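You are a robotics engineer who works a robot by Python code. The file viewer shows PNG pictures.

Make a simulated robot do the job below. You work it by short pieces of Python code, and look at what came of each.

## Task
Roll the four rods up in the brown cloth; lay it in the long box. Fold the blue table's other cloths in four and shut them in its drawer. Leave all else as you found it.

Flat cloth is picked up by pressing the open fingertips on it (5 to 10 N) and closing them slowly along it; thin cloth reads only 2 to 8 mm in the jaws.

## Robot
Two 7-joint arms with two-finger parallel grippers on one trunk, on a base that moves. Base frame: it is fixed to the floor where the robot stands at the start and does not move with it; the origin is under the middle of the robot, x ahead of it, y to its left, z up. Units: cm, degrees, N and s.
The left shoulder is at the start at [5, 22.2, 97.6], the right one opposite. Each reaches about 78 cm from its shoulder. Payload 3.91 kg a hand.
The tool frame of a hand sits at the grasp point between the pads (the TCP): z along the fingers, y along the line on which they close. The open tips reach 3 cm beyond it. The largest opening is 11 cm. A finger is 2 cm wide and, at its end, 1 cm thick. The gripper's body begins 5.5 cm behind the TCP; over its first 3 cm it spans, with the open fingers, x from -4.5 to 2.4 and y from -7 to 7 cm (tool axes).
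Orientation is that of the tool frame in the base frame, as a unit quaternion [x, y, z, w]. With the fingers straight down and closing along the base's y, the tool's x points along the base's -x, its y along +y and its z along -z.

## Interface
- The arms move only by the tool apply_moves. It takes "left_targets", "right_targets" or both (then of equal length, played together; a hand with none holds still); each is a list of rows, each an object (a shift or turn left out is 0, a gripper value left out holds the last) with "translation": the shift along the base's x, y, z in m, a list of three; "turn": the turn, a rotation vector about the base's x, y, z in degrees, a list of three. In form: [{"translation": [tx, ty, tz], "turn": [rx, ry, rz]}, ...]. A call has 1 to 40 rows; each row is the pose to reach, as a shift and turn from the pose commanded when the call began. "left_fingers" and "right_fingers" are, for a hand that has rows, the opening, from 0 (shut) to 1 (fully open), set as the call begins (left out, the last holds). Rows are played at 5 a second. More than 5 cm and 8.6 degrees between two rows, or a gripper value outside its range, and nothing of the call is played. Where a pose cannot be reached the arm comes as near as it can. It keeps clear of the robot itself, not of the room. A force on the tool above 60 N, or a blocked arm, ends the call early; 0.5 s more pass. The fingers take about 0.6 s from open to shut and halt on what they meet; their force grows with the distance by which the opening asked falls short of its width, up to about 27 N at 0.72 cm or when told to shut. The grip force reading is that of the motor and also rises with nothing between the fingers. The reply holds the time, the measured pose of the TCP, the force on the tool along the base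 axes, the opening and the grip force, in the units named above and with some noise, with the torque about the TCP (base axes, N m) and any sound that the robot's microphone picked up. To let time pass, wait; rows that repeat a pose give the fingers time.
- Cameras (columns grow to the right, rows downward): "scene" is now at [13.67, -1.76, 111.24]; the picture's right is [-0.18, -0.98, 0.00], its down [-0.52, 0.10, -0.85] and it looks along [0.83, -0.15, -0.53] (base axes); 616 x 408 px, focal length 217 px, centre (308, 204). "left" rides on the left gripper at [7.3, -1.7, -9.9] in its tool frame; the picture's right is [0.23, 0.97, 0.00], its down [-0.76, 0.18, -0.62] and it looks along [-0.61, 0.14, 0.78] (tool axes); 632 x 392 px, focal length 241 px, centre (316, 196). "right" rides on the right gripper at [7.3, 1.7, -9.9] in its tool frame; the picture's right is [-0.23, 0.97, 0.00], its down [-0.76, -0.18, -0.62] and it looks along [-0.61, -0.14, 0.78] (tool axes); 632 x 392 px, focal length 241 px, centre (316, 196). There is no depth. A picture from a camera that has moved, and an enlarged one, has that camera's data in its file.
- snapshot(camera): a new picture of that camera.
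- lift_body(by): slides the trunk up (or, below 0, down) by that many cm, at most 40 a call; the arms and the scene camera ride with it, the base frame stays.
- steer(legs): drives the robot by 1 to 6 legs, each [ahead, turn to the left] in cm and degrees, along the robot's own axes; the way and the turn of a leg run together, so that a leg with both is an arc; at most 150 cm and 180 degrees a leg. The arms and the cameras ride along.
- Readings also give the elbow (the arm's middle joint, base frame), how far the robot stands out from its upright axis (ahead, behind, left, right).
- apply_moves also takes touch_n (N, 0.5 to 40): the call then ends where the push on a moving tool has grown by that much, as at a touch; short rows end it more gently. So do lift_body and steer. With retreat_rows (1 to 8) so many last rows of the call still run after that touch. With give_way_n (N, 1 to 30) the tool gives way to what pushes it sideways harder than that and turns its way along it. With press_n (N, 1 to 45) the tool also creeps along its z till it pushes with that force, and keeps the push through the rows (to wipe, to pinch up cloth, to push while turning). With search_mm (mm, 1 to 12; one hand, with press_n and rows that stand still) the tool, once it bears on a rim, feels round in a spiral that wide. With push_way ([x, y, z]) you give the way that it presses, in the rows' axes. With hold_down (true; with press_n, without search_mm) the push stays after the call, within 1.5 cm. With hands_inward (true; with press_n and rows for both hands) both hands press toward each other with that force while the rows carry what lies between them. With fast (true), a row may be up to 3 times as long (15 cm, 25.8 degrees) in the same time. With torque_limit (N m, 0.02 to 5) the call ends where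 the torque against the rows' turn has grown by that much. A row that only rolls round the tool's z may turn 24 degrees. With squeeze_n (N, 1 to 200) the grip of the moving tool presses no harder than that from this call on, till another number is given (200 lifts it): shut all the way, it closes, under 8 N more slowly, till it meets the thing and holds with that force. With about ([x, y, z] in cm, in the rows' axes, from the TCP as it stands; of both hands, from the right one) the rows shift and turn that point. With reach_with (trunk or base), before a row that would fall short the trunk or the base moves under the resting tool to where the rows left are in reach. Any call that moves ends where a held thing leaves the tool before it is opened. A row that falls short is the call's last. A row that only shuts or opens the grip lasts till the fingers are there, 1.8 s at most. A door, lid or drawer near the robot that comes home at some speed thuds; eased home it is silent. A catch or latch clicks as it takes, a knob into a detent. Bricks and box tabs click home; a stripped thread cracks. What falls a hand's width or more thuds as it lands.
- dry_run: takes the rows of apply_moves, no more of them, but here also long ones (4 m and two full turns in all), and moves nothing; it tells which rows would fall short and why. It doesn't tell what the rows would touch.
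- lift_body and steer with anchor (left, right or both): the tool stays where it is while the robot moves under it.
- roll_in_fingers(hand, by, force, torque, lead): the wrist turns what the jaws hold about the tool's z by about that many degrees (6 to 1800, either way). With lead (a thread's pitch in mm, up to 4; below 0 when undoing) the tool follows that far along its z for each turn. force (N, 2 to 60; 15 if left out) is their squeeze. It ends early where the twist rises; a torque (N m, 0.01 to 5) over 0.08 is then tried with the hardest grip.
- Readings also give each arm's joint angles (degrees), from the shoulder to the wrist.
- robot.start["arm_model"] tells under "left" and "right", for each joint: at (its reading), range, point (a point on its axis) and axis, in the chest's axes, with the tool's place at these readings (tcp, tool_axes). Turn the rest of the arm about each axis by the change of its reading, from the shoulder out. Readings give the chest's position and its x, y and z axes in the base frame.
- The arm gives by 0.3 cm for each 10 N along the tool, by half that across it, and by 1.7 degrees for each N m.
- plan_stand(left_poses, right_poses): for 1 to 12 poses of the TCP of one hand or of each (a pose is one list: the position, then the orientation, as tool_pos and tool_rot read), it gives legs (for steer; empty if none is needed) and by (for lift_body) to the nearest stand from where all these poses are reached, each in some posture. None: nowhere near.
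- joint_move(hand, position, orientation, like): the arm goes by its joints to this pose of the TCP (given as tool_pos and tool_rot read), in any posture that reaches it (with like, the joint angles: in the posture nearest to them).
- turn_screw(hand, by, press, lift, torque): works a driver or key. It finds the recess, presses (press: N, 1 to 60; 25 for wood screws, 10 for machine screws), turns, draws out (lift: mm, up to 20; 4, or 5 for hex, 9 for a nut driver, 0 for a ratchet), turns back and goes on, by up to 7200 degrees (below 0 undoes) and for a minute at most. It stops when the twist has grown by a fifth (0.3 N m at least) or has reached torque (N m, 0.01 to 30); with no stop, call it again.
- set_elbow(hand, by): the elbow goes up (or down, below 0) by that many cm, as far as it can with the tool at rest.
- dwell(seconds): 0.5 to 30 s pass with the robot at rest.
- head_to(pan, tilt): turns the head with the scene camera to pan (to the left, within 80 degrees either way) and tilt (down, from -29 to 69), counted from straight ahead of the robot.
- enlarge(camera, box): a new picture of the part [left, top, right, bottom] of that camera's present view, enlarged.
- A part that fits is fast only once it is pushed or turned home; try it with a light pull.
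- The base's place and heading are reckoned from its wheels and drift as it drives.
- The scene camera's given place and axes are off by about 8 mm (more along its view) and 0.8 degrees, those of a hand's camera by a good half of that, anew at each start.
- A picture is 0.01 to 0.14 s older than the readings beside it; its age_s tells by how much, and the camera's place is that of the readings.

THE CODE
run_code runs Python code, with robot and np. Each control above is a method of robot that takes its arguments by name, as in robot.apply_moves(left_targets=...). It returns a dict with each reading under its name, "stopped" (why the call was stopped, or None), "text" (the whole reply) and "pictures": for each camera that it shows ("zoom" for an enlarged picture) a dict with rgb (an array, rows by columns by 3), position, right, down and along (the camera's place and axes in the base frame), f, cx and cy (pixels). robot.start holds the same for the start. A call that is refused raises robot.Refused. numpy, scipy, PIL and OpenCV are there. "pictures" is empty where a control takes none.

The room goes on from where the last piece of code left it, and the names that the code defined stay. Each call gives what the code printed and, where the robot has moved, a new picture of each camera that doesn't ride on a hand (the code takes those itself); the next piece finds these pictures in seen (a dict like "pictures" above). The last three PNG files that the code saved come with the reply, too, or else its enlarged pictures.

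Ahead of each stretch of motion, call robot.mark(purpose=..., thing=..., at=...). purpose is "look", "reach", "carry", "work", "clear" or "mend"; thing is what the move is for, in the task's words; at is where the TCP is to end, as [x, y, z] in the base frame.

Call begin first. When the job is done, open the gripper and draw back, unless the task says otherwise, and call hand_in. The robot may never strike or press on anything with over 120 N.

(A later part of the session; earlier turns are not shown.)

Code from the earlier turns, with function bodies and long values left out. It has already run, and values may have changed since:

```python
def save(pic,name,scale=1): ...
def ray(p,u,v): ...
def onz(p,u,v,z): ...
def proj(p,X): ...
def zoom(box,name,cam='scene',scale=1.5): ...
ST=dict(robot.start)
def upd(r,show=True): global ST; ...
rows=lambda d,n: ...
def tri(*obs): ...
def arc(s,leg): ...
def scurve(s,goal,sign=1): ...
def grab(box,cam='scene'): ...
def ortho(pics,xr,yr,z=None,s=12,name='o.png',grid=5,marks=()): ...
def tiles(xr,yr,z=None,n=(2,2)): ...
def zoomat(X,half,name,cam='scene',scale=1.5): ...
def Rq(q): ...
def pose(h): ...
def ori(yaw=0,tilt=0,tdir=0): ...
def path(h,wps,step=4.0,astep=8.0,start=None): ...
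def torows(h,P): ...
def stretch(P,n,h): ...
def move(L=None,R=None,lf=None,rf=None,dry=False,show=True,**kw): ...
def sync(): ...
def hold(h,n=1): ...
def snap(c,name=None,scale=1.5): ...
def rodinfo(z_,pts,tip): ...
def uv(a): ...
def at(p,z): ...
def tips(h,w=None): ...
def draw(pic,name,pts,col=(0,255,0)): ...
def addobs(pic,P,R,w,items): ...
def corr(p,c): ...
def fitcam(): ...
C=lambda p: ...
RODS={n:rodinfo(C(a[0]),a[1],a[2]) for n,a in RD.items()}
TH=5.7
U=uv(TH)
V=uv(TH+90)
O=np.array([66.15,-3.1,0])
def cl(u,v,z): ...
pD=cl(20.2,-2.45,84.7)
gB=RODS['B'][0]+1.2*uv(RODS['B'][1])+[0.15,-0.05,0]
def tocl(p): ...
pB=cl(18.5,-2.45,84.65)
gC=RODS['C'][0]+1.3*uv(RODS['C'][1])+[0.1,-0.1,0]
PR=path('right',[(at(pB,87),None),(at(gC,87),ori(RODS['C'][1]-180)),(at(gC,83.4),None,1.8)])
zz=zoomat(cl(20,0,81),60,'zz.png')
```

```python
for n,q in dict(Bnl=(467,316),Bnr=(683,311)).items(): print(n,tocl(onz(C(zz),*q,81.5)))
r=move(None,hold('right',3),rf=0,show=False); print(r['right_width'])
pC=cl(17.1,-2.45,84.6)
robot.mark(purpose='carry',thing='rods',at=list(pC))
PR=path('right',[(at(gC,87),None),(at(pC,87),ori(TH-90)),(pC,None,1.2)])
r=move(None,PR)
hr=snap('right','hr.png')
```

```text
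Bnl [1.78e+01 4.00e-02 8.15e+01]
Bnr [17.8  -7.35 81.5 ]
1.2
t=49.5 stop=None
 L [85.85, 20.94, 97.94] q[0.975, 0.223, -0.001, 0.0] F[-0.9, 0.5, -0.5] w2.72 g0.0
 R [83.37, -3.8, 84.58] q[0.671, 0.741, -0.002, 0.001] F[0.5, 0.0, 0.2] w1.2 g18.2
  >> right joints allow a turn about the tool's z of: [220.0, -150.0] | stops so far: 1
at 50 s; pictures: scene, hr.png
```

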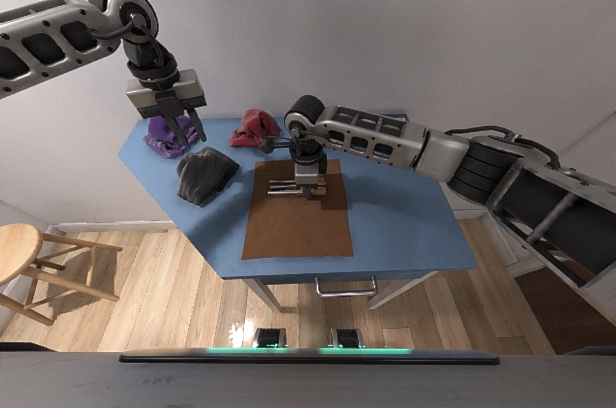

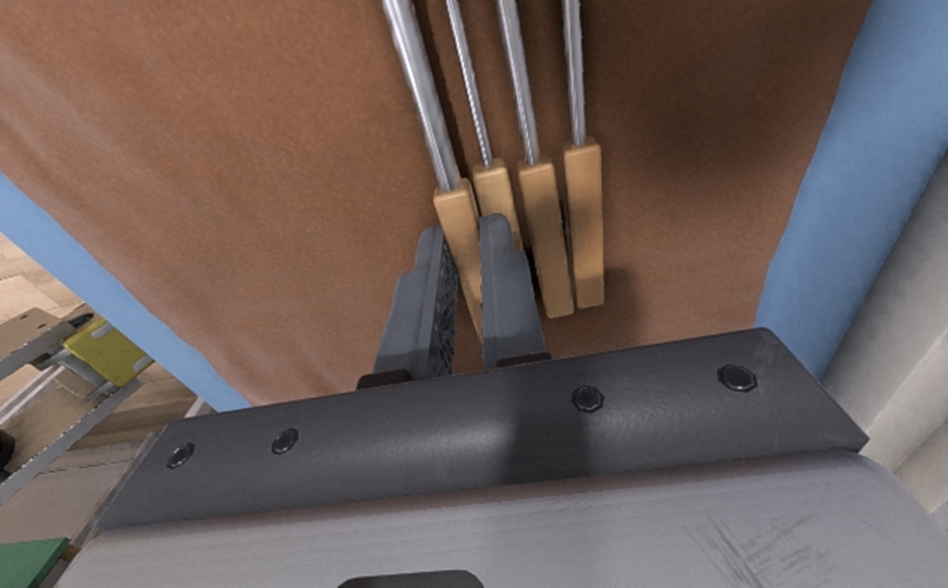

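```python
r=move(None,hold('right',2),rf=0.2,show=False)
def tp(tip,R): return (np.array(tip,float)-R.apply([0,0,3]),R)
def tipof(h):
    p,R=pose(h); return p+R.apply([0,0,3])
RL=ori(TH+270,2,TH+180); RR=ori(TH-90,2,TH+180)
PL=path('left',[tp(cl(27,11.5,88),RL),tp(cl(28.7,9.6,82.0),RL)+(2.5,)])
PR=path('right',[(at(pC,87.5),None,1.5),tp(cl(28.7,-9.6,84.5),RR)+(2.5,),tp(cl(28.7,-9.6,82.0),RR)+(1.3,)])
move(PL,PR,dry=True)
robot.mark(purpose='reach',thing='brown cloth',at=list(PR[-1][0]))
r=move(PL,PR,lf=0.32,rf=0.32)
hl=snap('left','hl.png');hr=snap('right','hr.png')
zz=zoomat(cl(24,0,81),60,'zz.png')
```

```text
dry 12 rows: every row is in reach
t=53.7 stop=None
 L [93.83, 9.33, 84.99] q[0.672, 0.74, -0.015, -0.009] F[0.5, 1.2, 0.9] w3.52 g0.0
 R [95.65, -9.77, 84.9] q[0.671, 0.741, -0.014, -0.011] F[0.9, 0.6, 1.7] w3.52 g0.1
  >> left joints allow a turn about the tool's z of: [300.0, -40.0] | right joints allow a turn about the tool's z of: [230.0, -110.0] | stops so far: 1
at 54 s; pictures: scene, hl.png, hr.png, zz.png
```

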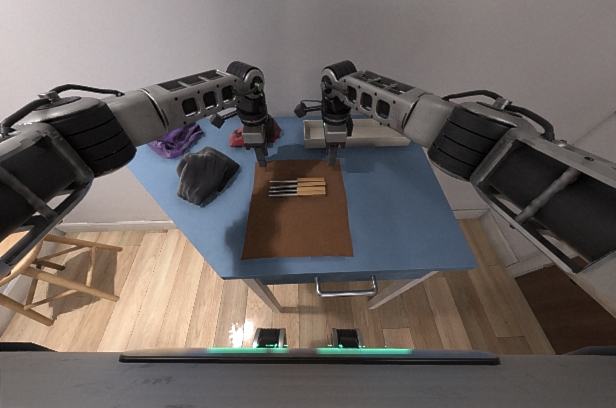

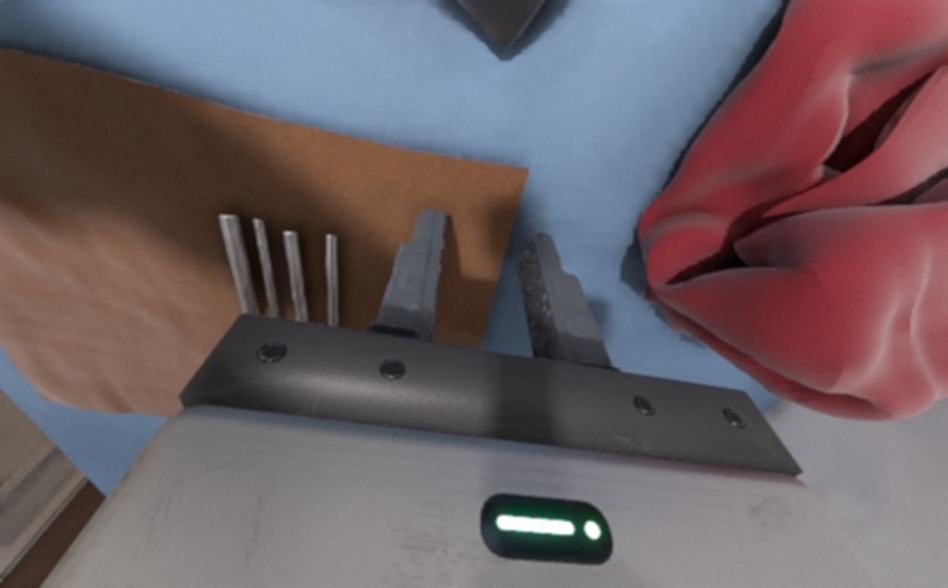

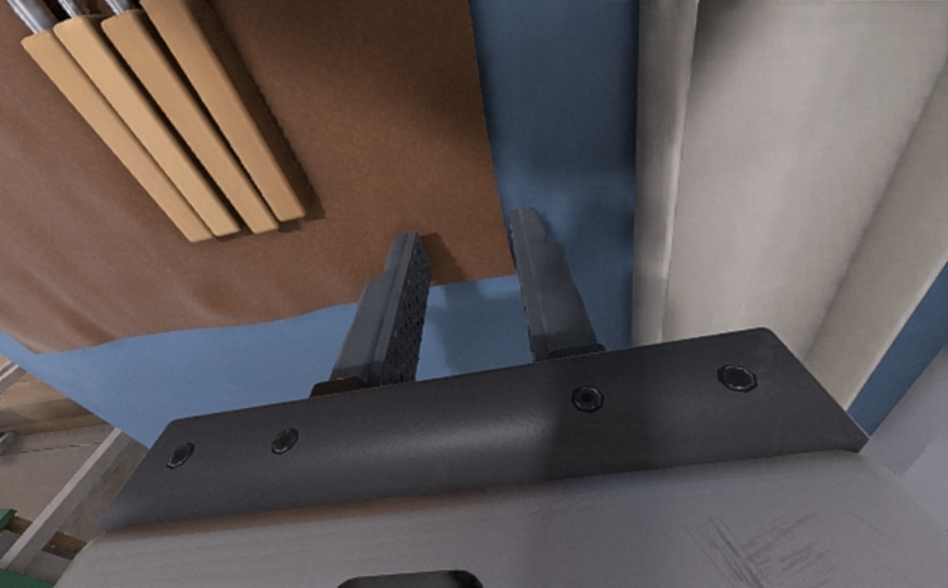

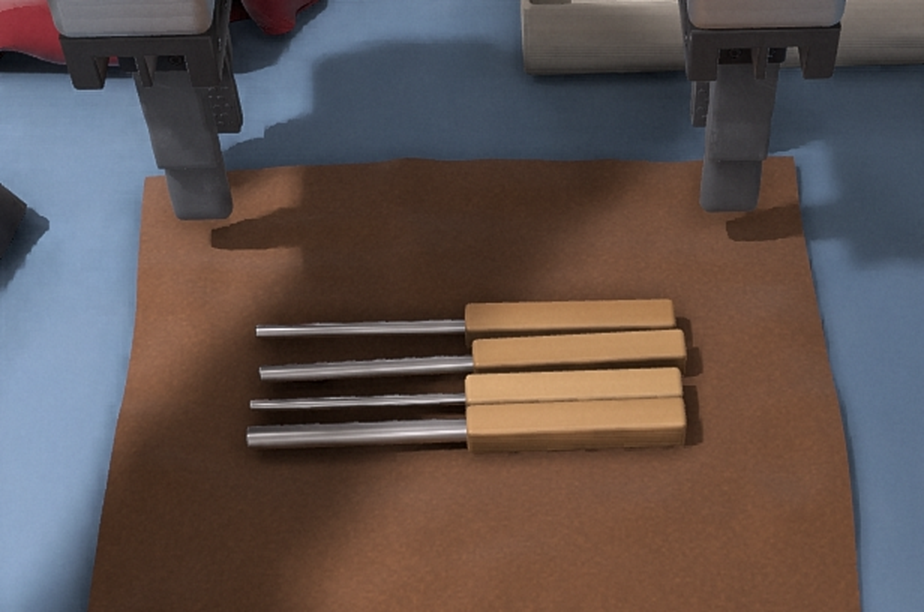

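```python
for q in [(528,169),(510,250),(490,330)]: print('L edge',tocl(onz(hl,*q,80.25)))
for q in [(490,160),(505,230),(514,273)]: print('R edge',tocl(onz(hr,*q,80.25)))
for q in [(146,178),(200,172),(730,158),(793,157)]: print('S edge',tocl(onz(C(zz),*q,80.25)))
# hand-camera bias, from the fingertips themselves
for h,p,obs in(('left',hl,[((1,1),(535,234)),((1,-1),(447,213))]),('right',hr,[((1,1),(511,210)),((1,-1),(418,233))])):
    P,R=pose(h)
    for (sx,sy),q in obs: print(h,q,proj(p,P+R.apply([.89*sx,sy*(ST[h+'_width']/2+.09),3])).round(1))
```

```text
L edge [30.29 12.46 80.25]
L edge [30.66  8.63 80.25]
L edge [31.06  3.35 80.25]
R edge [29.77 -7.05 80.25]
R edge [ 29.81 -10.24  80.25]
R edge [ 29.82 -12.66  80.25]
S edge [29.93 12.51 80.25]
S edge [30.19 10.45 80.25]
S edge [ 30.35 -10.16  80.25]
S edge [ 30.33 -12.63  80.25]
left (535, 234) [521.7 232.7]
left (447, 213) [430.5 213.6]
right (511, 210) [515.4 212.1]
right (418, 233) [423.8 231.5]
at 54 s; pictures: none, as the robot has not moved
```

```python
robot.mark(purpose='work',thing='brown cloth',at=list(cl(28.7,-9.6,83)))
r=move(path('left',[tp(cl(28.7,9.6,80.35),RL)],1),path('right',[tp(cl(28.7,-9.6,80.35),RR)],1),show=False)
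r=move(hold('left',4),hold('right',4),press_n=7)
r=move(hold('left',6),hold('right',6),lf=0,rf=0,press_n=7,squeeze_n=7.5)
hl=snap('left','hl.png');hr=snap('right','hr.png')
zz=zoomat(cl(24,0,81),60,'zz.png')
```

```text
t=55.6 stop=None
 L [93.84, 9.28, 83.11] q[0.672, 0.74, -0.013, -0.007] F[-0.5, 0.4, 5.7] w3.52 g0.1
 R [95.66, -9.81, 83.1] q[0.671, 0.741, -0.012, -0.01] F[-1.7, -0.1, 9.3] w3.48 g0.0
  >> left joints allow a turn about the tool's z of: [290.0, -50.0] | right joints allow a turn about the tool's z of: [230.0, -110.0] | stops so far: 1
t=59.5 stop=None
 L [93.82, 9.21, 83.14] q[0.672, 0.741, -0.014, -0.011] F[-1.8, 0.4, 9.3] w0.28 g8.7
 R [95.63, -9.71, 83.14] q[0.67, 0.742, -0.014, -0.011] F[1.0, 1.4, 4.0] w0.28 g8.4
  >> left joints allow a turn about the tool's z of: [290.0, -50.0] | right joints allow a turn about the tool's z of: [230.0, -110.0] | stops so far: 1
at 60 s; pictures: scene, hl.png, hr.png, zz.png
```

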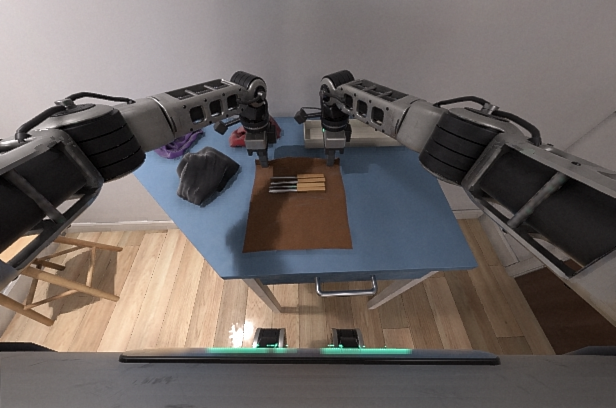

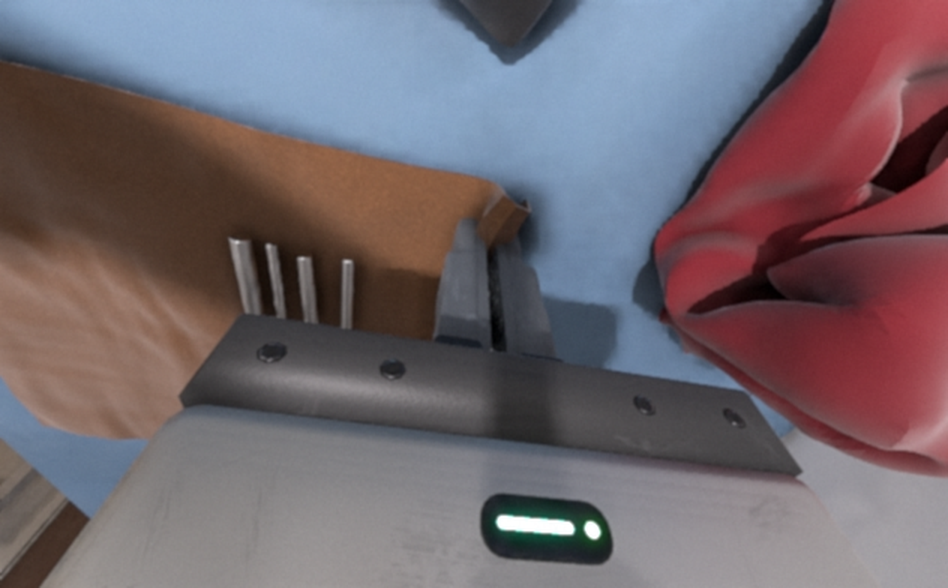

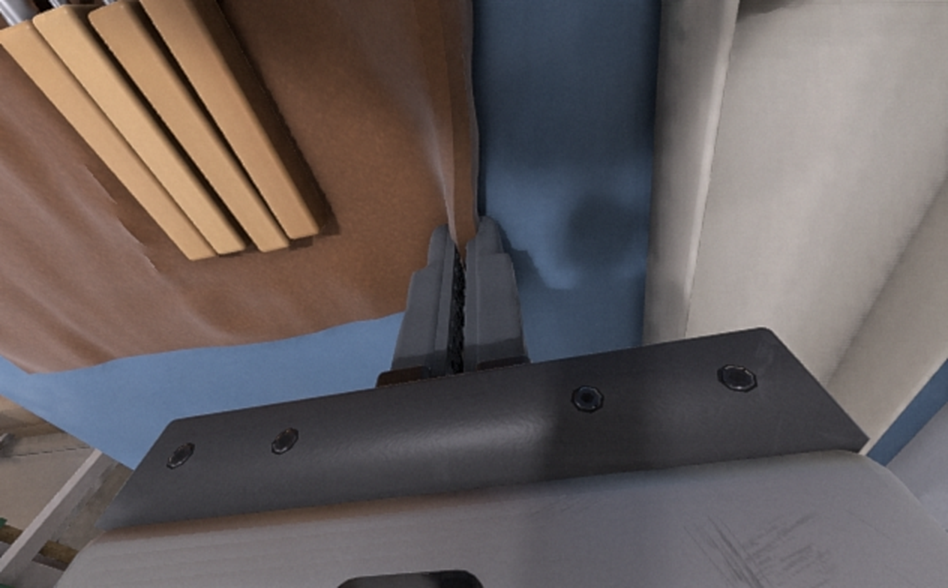

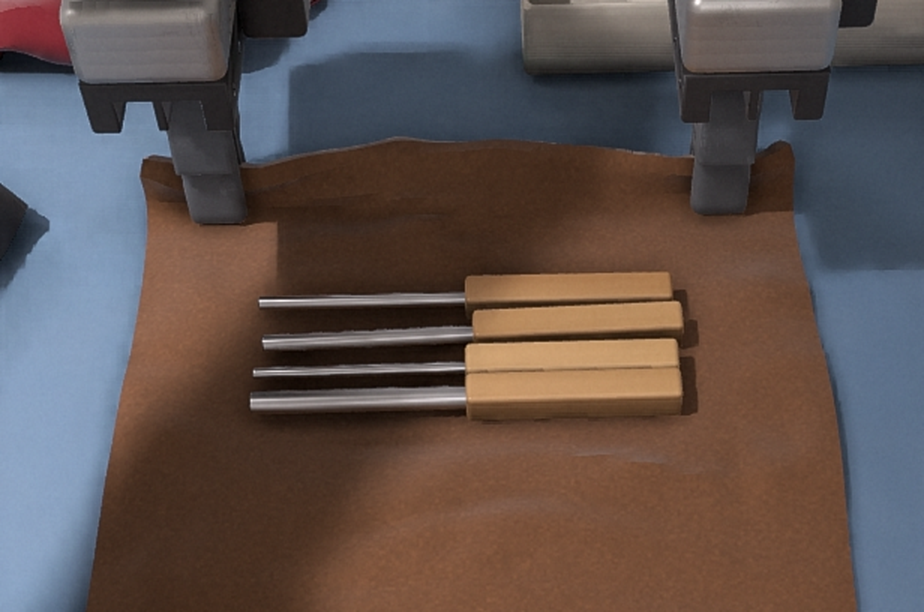

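```python
for n,q in dict(far=(467,277),far2=(669,273),near=(467,402)).items(): print(n,tocl(onz(C(zz),*q,81.5)))
def arcw(v,yaw,pts): return [tp(cl(u,v,z),ori(yaw,t,TH))+(2.0,) for u,z,t in pts]
pts=[(28.3,81.9,0),(27.2,83.5,6),(25.5,84.7,13),(23.8,85.0,20),(22.3,84.7,28),(21.1,83.8,36),(20.4,82.9,44),(20.2,82.4,48)]
PL=path('left',arcw(9.5,TH+270,pts)); PR=path('right',arcw(-9.5,TH-90,pts))
move(PL,PR,dry=True)
robot.mark(purpose='work',thing='brown cloth',at=list(PR[-1][0]))
r=move(PL,PR,lf=0,rf=0,squeeze_n=20)
hl=snap('left','hl.png');hr=snap('right','hr.png')
zz=zoomat(cl(20,0,81),60,'zz.png')
```

```text
far [2.343e+01 4.000e-02 8.150e+01]
far2 [23.41 -7.26 81.5 ]
near [1.78e+01 5.00e-02 8.15e+01]
dry 11 rows: left hand would fall short: row 10, 11 (row 10: joint 5, 7 at its end (1 is at the shoulder); short by 0.7 cm and 3.0 degrees; another posture of the arm reaches the last pose; with reach_with the robot looks for a place from which the rows are in reach)
t=62.1 stop=None
 L [83.9, 8.35, 85.16] q[0.63, 0.695, 0.256, 0.236] F[1.3, -0.5, 1.6] w0.24 g15.6
 R [85.34, -10.8, 84.74] q[0.625, 0.686, 0.278, 0.249] F[0.0, 1.2, 0.6] w0.24 g15.7
  >> left hand out of reach, approached as far as the arm can: row 10 (row 10: joint 5, 7 at its end (1 is at the shoulder); short by 0.7 cm and 3.0 degrees) | left joints allow a turn about the tool's z of: [360.0, 0.0] | right joints allow a turn about the tool's z of: [160.0, -220.0] | stops so far: 1
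at 62 s; pictures: scene, hl.png, hr.png, zz.png
```

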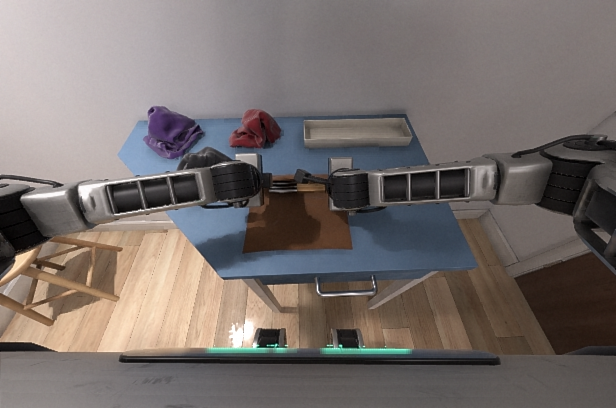

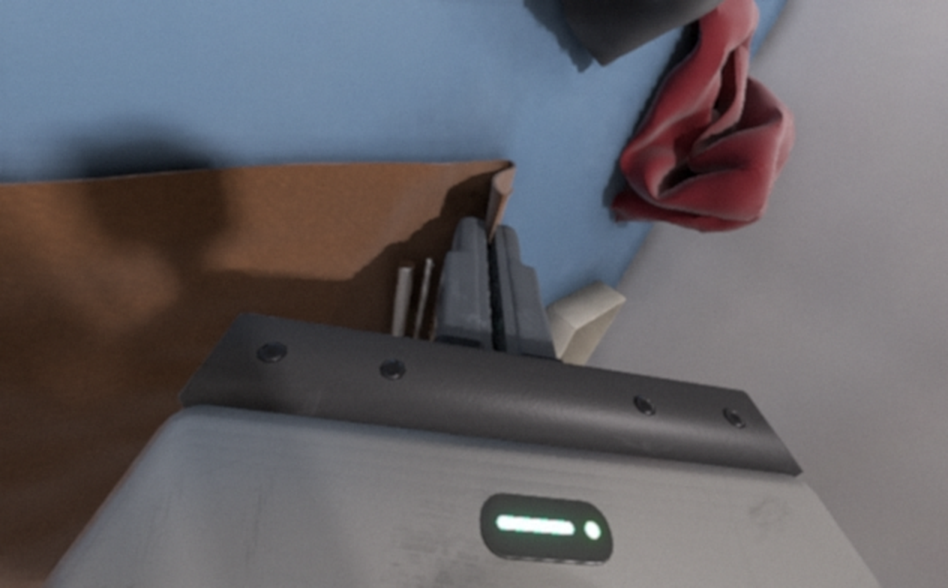

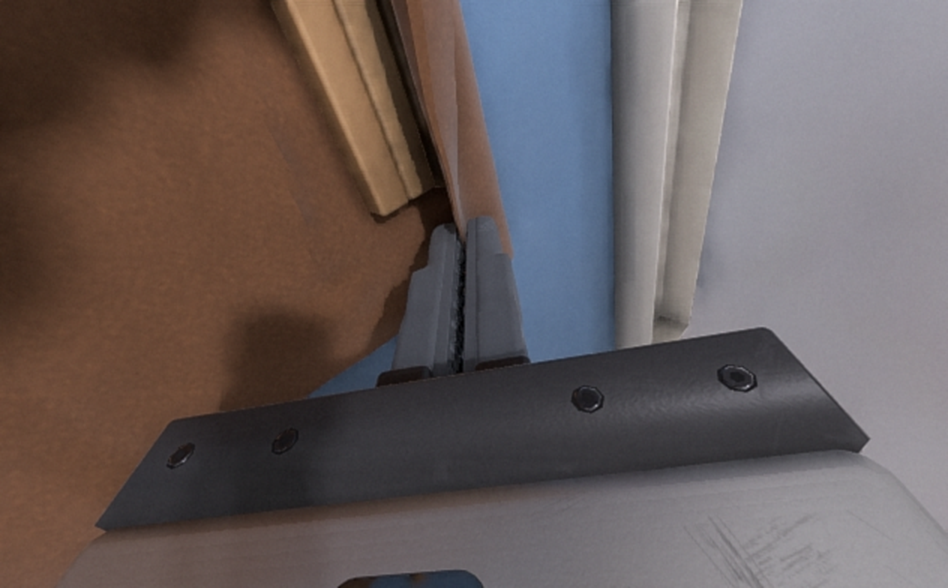

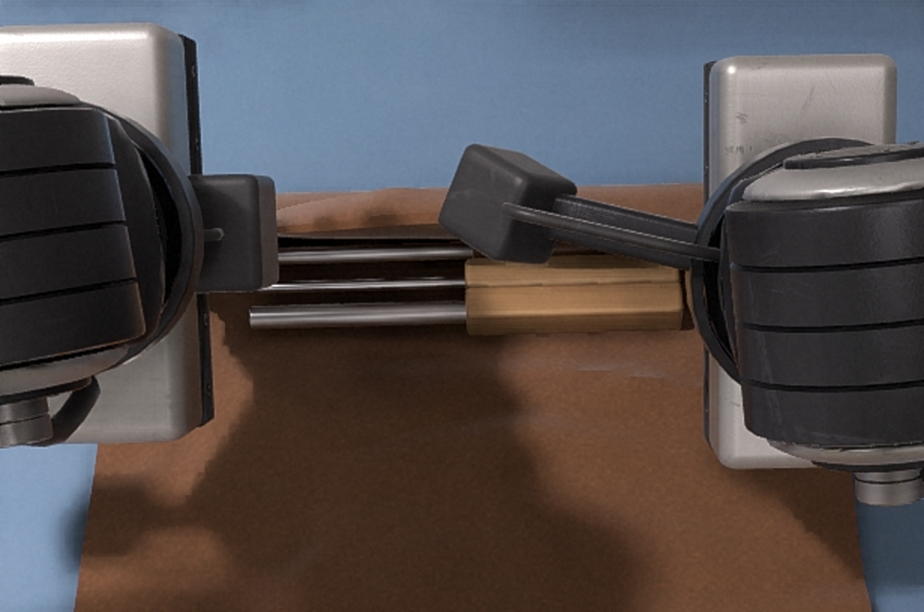

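```python
sync()
print(tocl(tipof('left')),tocl(tipof('right')))
RL=ori(TH+268,38,TH); RR=ori(TH-90,45,TH)
PL=path('left',[tp(cl(19.4,9.5,82.3),RL)],0.6); PR=path('right',[tp(cl(19.4,-9.5,82.3),RR)],0.6)
t=move(PL,PR,dry=True)
if 'every row' in t:
    r=move(PL,PR)
    robot.mark(purpose='clear',thing='brown cloth',at=list(cl(12,-10,90)))
    r=move(hold('left',2),hold('right',2),lf=0.14,rf=0.14,show=False)
    PL=path('left',[tp(cl(16.0,9.5,83.3),ori(TH+264,34,TH))+(1.5,),tp(cl(13,12,87),ori(TH+235,20,TH))]); PR=path('right',[tp(cl(16.0,-9.5,83.3),ori(TH-90,40,TH))+(1.5,),tp(cl(13,-12,87),ori(TH-90,20,TH))])
    t=move(PL,PR,dry=True)
    if 'every row' in t: r=move(PL,PR)
hl=snap('left','hl.png');hr=snap('right','hr.png')
zz=zoomat(cl(20,0,81),60,'zz.png')
```

```text
[20.76  9.61 82.89] [20.41 -9.56 82.58]
dry 3 rows: every row is in reach
t=63.3 stop=None
 L [82.72, 8.03, 84.68] q[0.647, 0.69, 0.248, 0.211] F[2.8, 1.8, 0.8] w0.24 g16.1
 R [84.31, -10.83, 84.4] q[0.62, 0.684, 0.284, 0.258] F[0.4, 1.2, 1.2] w0.24 g15.4
  >> left joints allow a turn about the tool's z of: [360.0, 0.0] | right joints allow a turn about the tool's z of: [160.0, -220.0] | stops so far: 1
dry 8 rows: every row is in reach
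t=70.8 stop=None
 L [76.92, 9.98, 89.86] q[0.85, 0.498, 0.159, 0.072] F[1.6, 0.5, -1.1] w1.56 g0.0
 R [79.28, -13.86, 89.81] q[0.66, 0.731, 0.129, 0.115] F[1.3, 0.2, 0.3] w1.56 g0.1
  >> left joints allow a turn about the tool's z of: [340.0, -70.0] | right joints allow a turn about the tool's z of: [210.0, -190.0] | stops so far: 1
at 71 s; pictures: scene, hl.png, hr.png, zz.png
```

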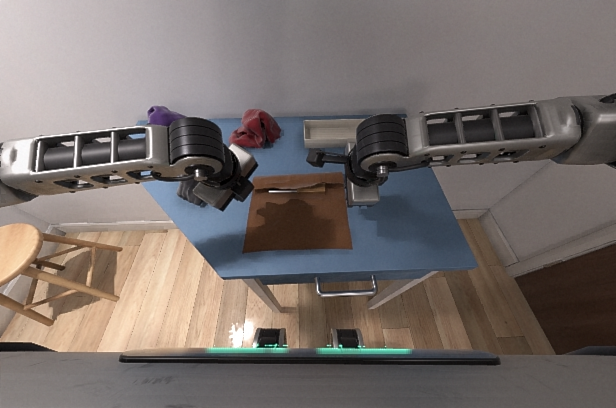

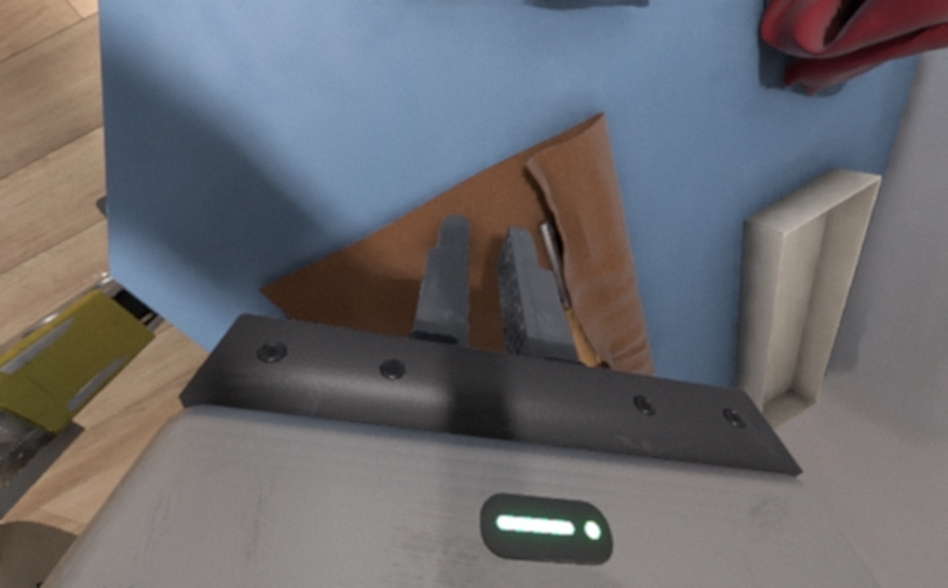

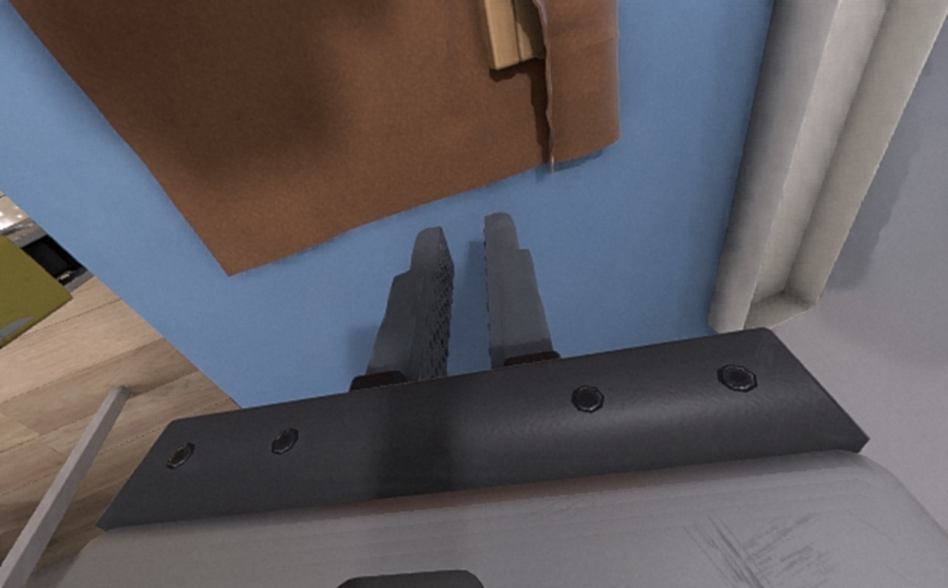

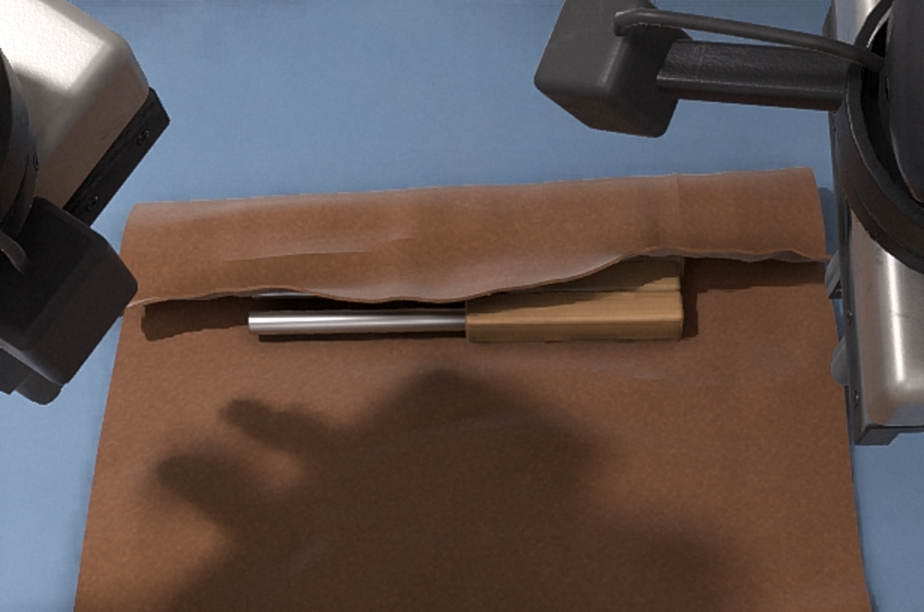

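```python
# small fixed corrections of the hand cameras (from the fingertips): shift along the picture's right
CH={'left':np.array([-0.3,0,0,0,-1.0,0]),'right':np.array([0.1,0,0,0,0.3,0])}
for h,p in(('left',hl),('right',hr)):
    P,R=pose(h)
    print(h,[proj(corr(p,CH[h]),P+R.apply([.89,sy*(ST[h+'_width']/2+.09),3])).round(1) for sy in(1,-1)])
HL=lambda p:corr(p,CH['left']); HR=lambda p:corr(p,CH['right'])
for n,a,b in[('hemL',(C(zz),126,305),(HL(hl),526,165)),('hemR',(C(zz),828,258),(HR(hr),552,172)),('bladeC',(C(zz),249,320),(HL(hl),545,224)),('buttC',(C(zz),683,320),(HR(hr),497,69))]:
    X,e=tri(a,b); print(n,tocl(X),e)
z2=zoomat(cl(5,0,81),75,'z2.png')
S=seen['scene']
print('NL',tocl(onz(HL(hl),261,290,80.25)),'NR',tocl(onz(HR(hr),230,275,80.25)))
```

```text
left [array([513.3, 228.6]), array([470.4, 219.8])]
right [array([485.7, 217.5]), array([442.7, 226.6])]
hemL [17.88 11.79 81.83] 0.43
hemR [ 19.38 -12.45  82.33] 0.07
bladeC [18.01  7.66 80.94] 0.23
buttC [17.79 -7.3  80.99] 0.07
NL [ 1.78 12.48 80.25] NR [  1.72 -12.55  80.25]
at 71 s; pictures: z2.png
```

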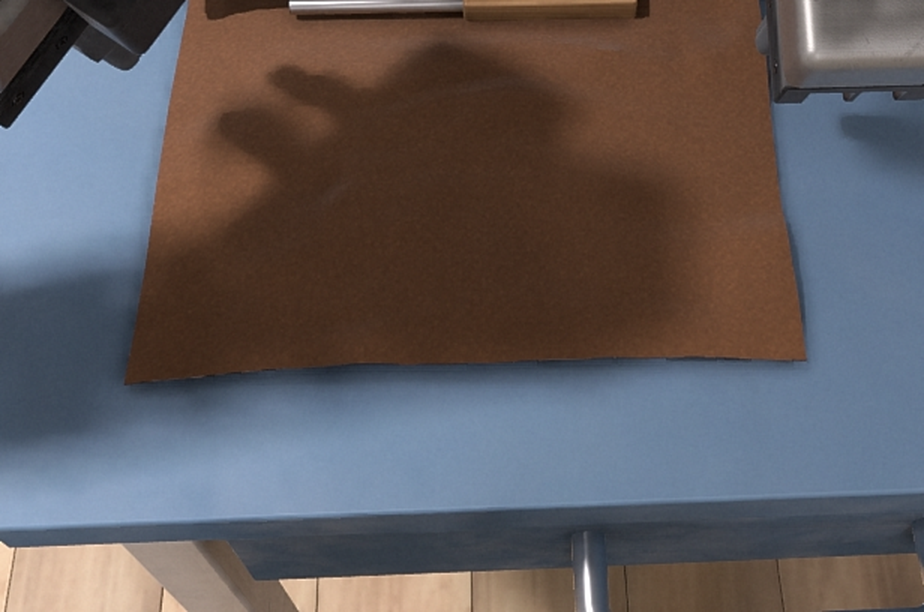

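```python
R180=ori(TH+180)
RL=ori(TH+90,2,TH); RR=ori(TH-90,2,TH)
PL=path('left',[tp(cl(22.3,0.5,86),R180),tp(cl(22.3,0.5,82.0),R180)+(2,),tp(cl(16.0,0.5,81.9),R180)+(1.3,)])
PR=path('right',[tp(cl(3.1,-13,86),RR)])
t=move(PL,PR,dry=True)
if 'every row' in t:
    robot.mark(purpose='work',thing='brown cloth',at=list(PL[-1][0]))
    r=move(PL,PR,lf=1.0,rf=0.3)
    PL=path('left',[tp(cl(13,2,84.5),ori(TH+170)),tp(cl(3.1,10.8,84.5),RL),tp(cl(3.1,10.8,82),RL)])
    PR=path('right',[tp(cl(3.1,-10.8,82),RR)])
    t=move(PL,PR,dry=True)
hl=snap('left','hl.png')
zz=zoomat(cl(20,0,81),60,'zz.png')
```

```text
dry 15 rows: every row is in reach
t=74.3 stop=None
 L [82.0, -1.03, 84.89] q[0.999, 0.052, 0.002, 0.0] F[1.5, 1.7, 0.0] w11.0 g0.0
 R [70.44, -15.74, 88.97] q[0.67, 0.742, 0.014, 0.012] F[1.1, 1.1, 0.5] w3.24 g0.1
  >> left joints allow a turn about the tool's z of: [240.0, -130.0] | right joints allow a turn about the tool's z of: [180.0, -180.0] | stops so far: 1
dry 14 rows: every row is in reach
at 74 s; pictures: scene, hl.png, zz.png
```

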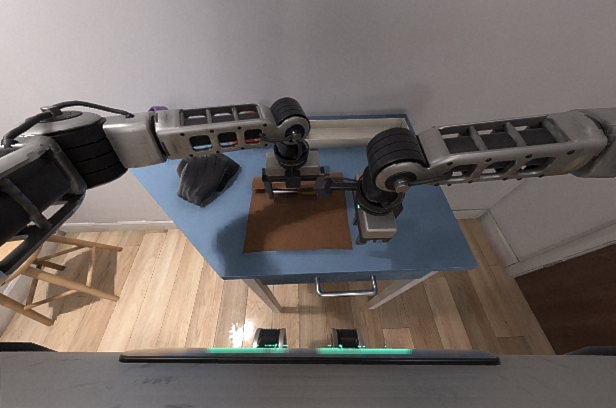

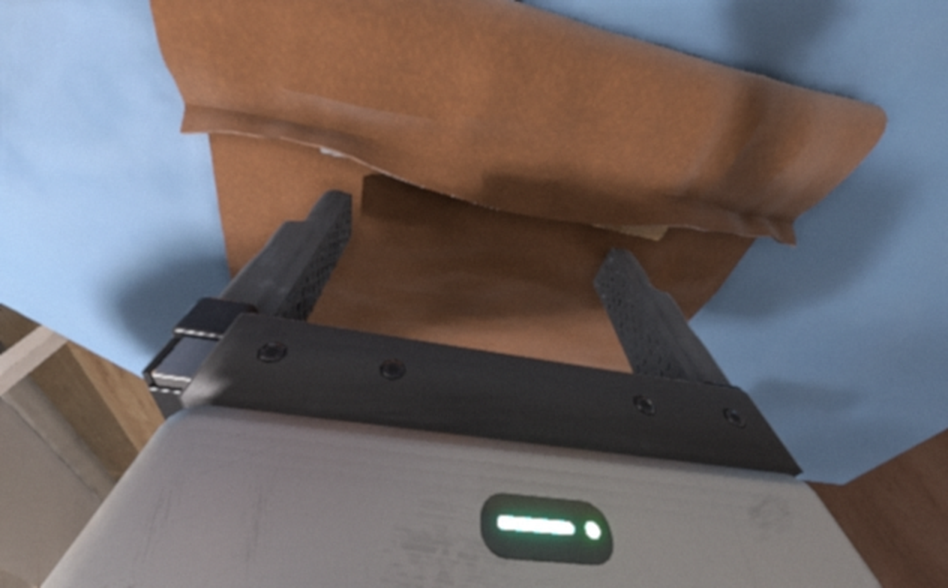

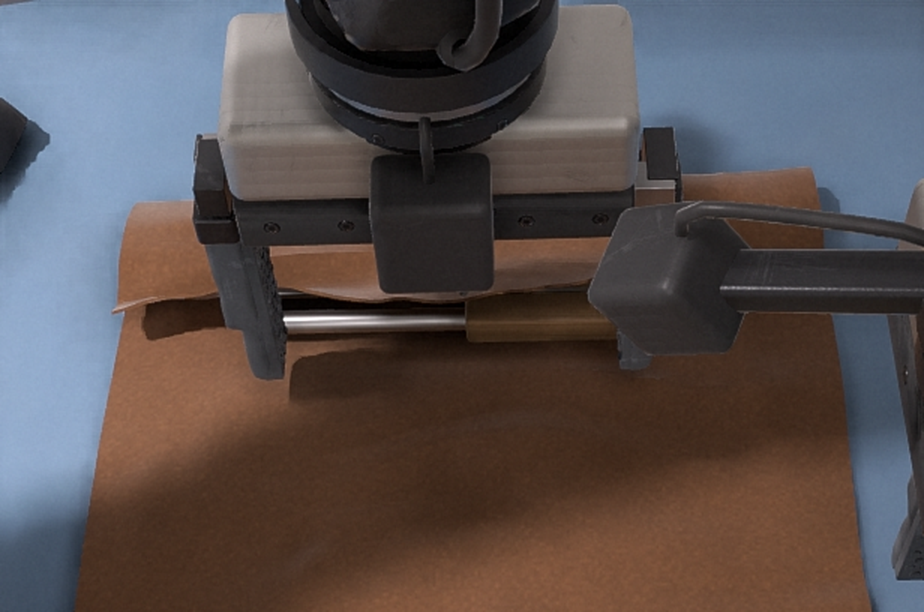

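```python
robot.mark(purpose='reach',thing='brown cloth',at=list(PR[-1][0]))
r=move(PL,PR,lf=0.3,rf=0.3)
hl=snap('left','hl.png');hr=snap('right','hr.png')
zz=zoomat(cl(12,0,81),90,'zz.png')
```

```text
t=77.5 stop=None
 L [68.11, 7.89, 84.93] q[0.74, -0.672, 0.012, -0.013] F[-1.1, 0.3, 2.0] w3.28 g0.1
 R [70.27, -13.54, 84.98] q[0.67, 0.742, 0.014, 0.012] F[1.5, 1.1, 0.8] w3.24 g0.1
  >> left joints allow a turn about the tool's z of: [190.0, -200.0] | right joints allow a turn about the tool's z of: [200.0, -180.0] | stops so far: 1
at 78 s; pictures: scene, hl.png, hr.png, zz.png
```

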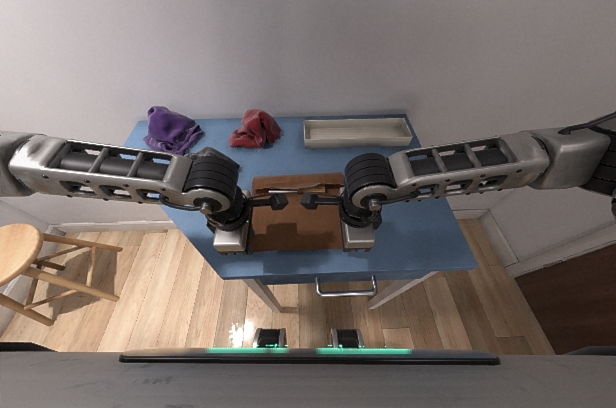

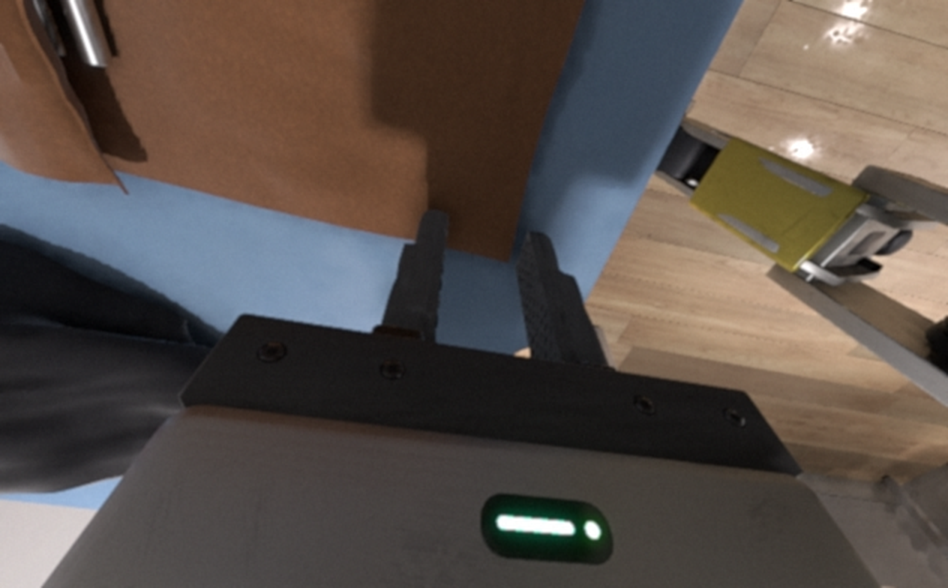

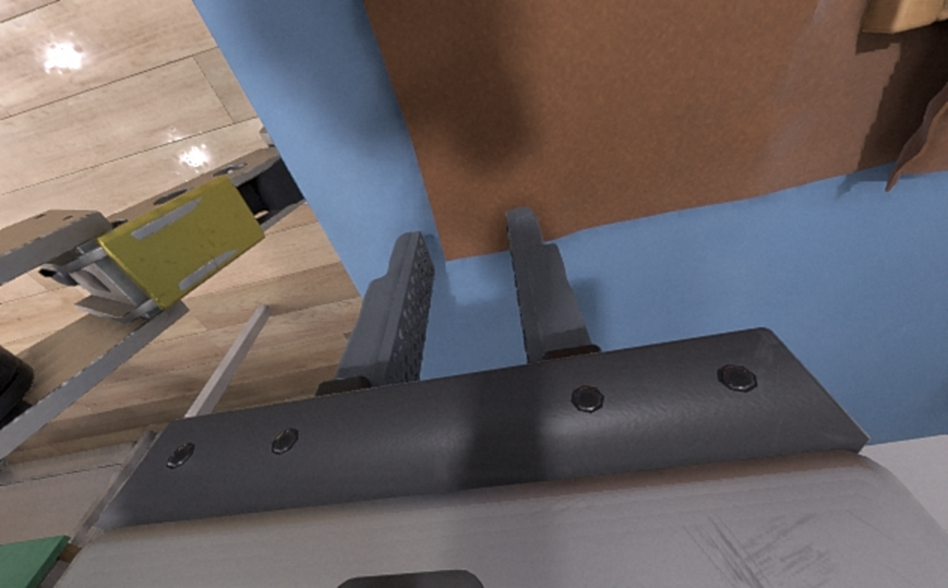

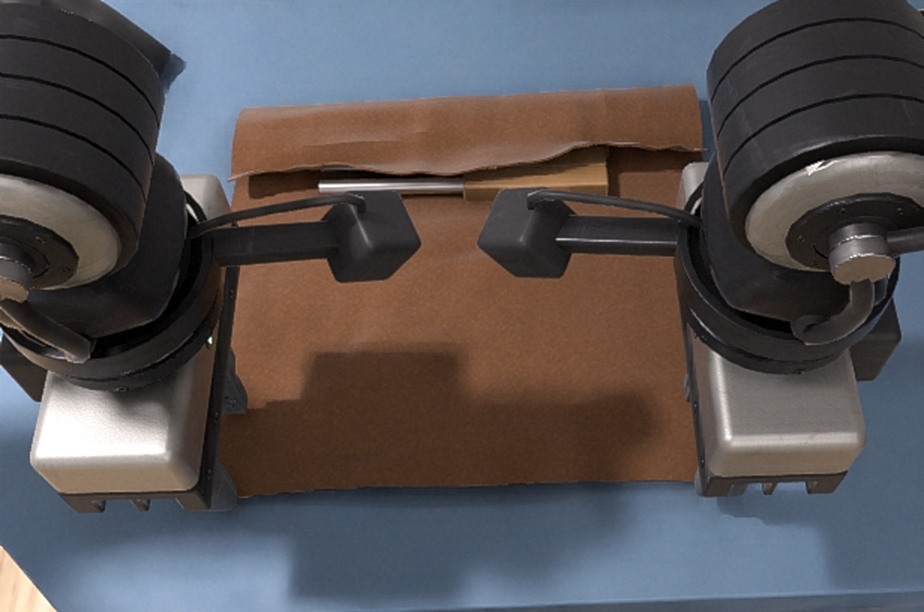

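```python
print(tocl(onz(HL(hl),510,261,80.25)),tocl(onz(HL(hl),525,190,80.25)),tocl(onz(HR(hr),443,261,80.25)),tocl(onz(HR(hr),425,185,80.25)))
robot.mark(purpose='work',thing='brown cloth',at=list(cl(3.1,-10.8,83)))
r=move(path('left',[tp(cl(3.1,10.7,80.25),RL)],1),path('right',[tp(cl(3.1,-10.7,80.25),RR)],1),show=False)
r=move(hold('left',3),hold('right',3),press_n=7)
r=move(hold('left',3),hold('right',3),lf=0,rf=0,press_n=7,squeeze_n=7.5)
hl=snap('left','hl.png');hr=snap('right','hr.png')
zz=zoomat(cl(12,0,81),90,'zz.png')
```

```text
[ 1.73 12.58 80.25] [ 2.08  9.04 80.25] [  1.5  -12.51  80.25] [ 1.8  -8.74 80.25]
t=79.2 stop=None
 L [68.13, 7.77, 83.19] q[0.741, -0.672, 0.011, -0.014] F[0.1, 1.5, 7.1] w3.28 g0.0
 R [70.24, -13.45, 83.12] q[0.67, 0.742, 0.014, 0.013] F[0.2, 0.4, 6.8] w3.24 g0.1
  >> left joints allow a turn about the tool's z of: [190.0, -210.0] | right joints allow a turn about the tool's z of: [210.0, -190.0] | stops so far: 1
t=82.4 stop=None
 L [68.08, 7.75, 83.15] q[0.741, -0.672, 0.016, -0.012] F[0.0, 0.2, 7.4] w0.0 g5.2
 R [70.31, -13.34, 83.16] q[0.669, 0.743, 0.017, 0.014] F[2.4, 1.7, 6.9] w0.28 g8.5
  >> left joints allow a turn about the tool's z of: [190.0, -210.0] | right joints allow a turn about the tool's z of: [210.0, -190.0] | stops so far: 1
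at 82 s; pictures: scene, hl.png, hr.png, zz.png
```

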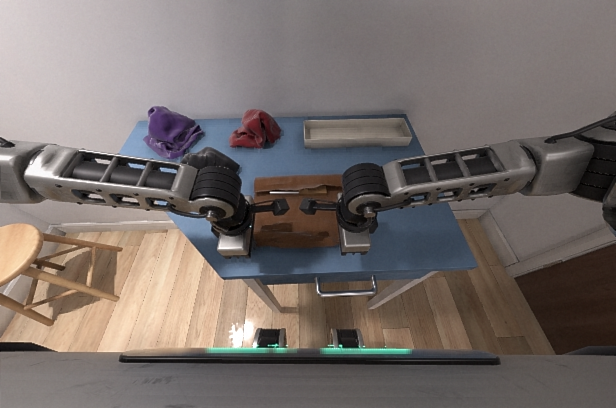

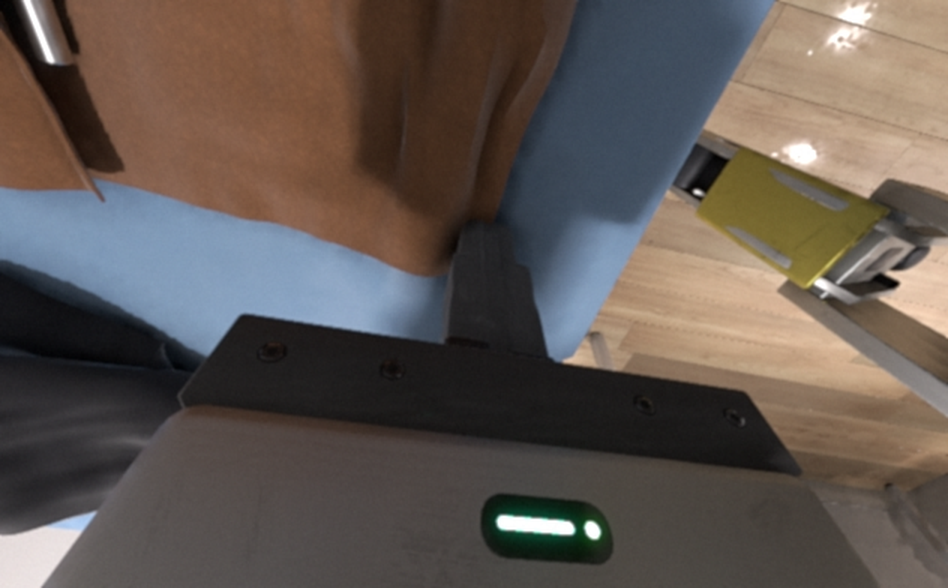

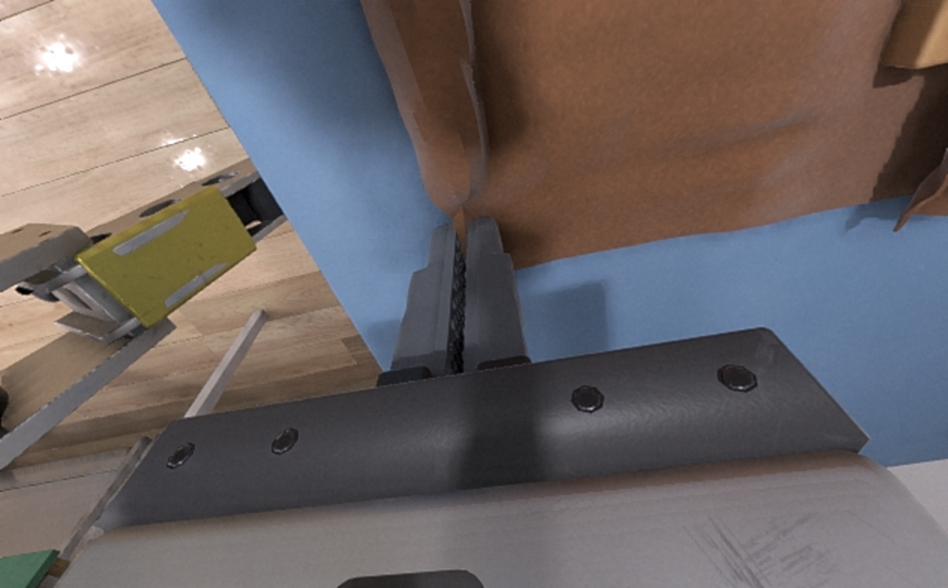

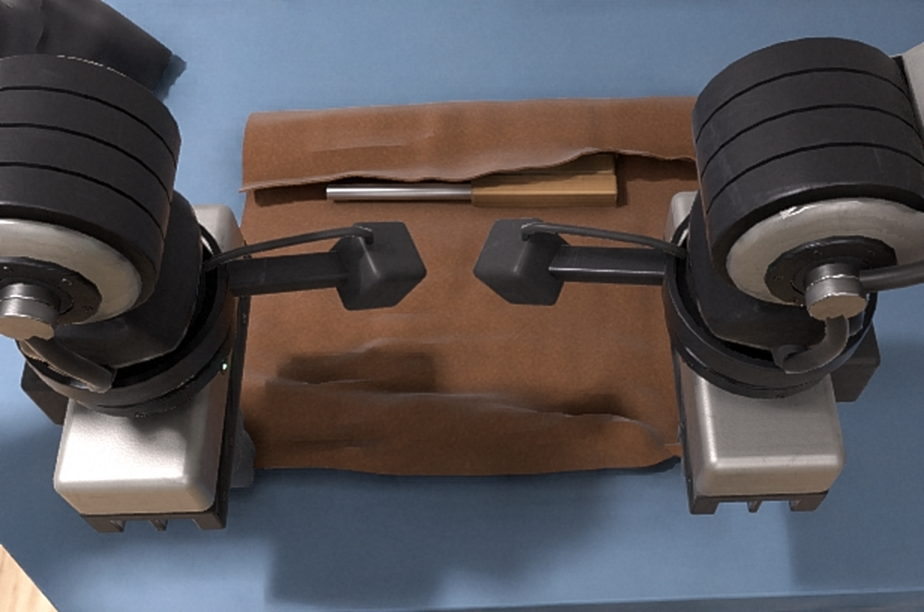

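```python
robot.mark(purpose='mend',thing='brown cloth',at=list(cl(4.4,10.2,83)))
RL=ori(TH+90)
r=move(path('left',[tp(cl(3.1,10.7,81.3),RL),tp(cl(4.3,10.7,81.8),RL)],1.2),None)
r=move(hold('left',1),None,lf=0.33,show=False)
hl=snap('left','hl.png')
zz=zoomat(cl(8,3,81),70,'zz.png')
```

```text
t=83.2 stop=None
 L [69.36, 8.02, 84.55] q[0.741, -0.672, 0.0, -0.002] F[-1.1, -0.9, 0.0] w0.0 g5.6
 R [70.31, -13.34, 83.16] q[0.669, 0.743, 0.017, 0.014] F[2.4, 1.4, 7.7] w0.28 g8.5
  >> left joints allow a turn about the tool's z of: [180.0, -200.0] | stops so far: 1
at 84 s; pictures: scene, hl.png, zz.png
```

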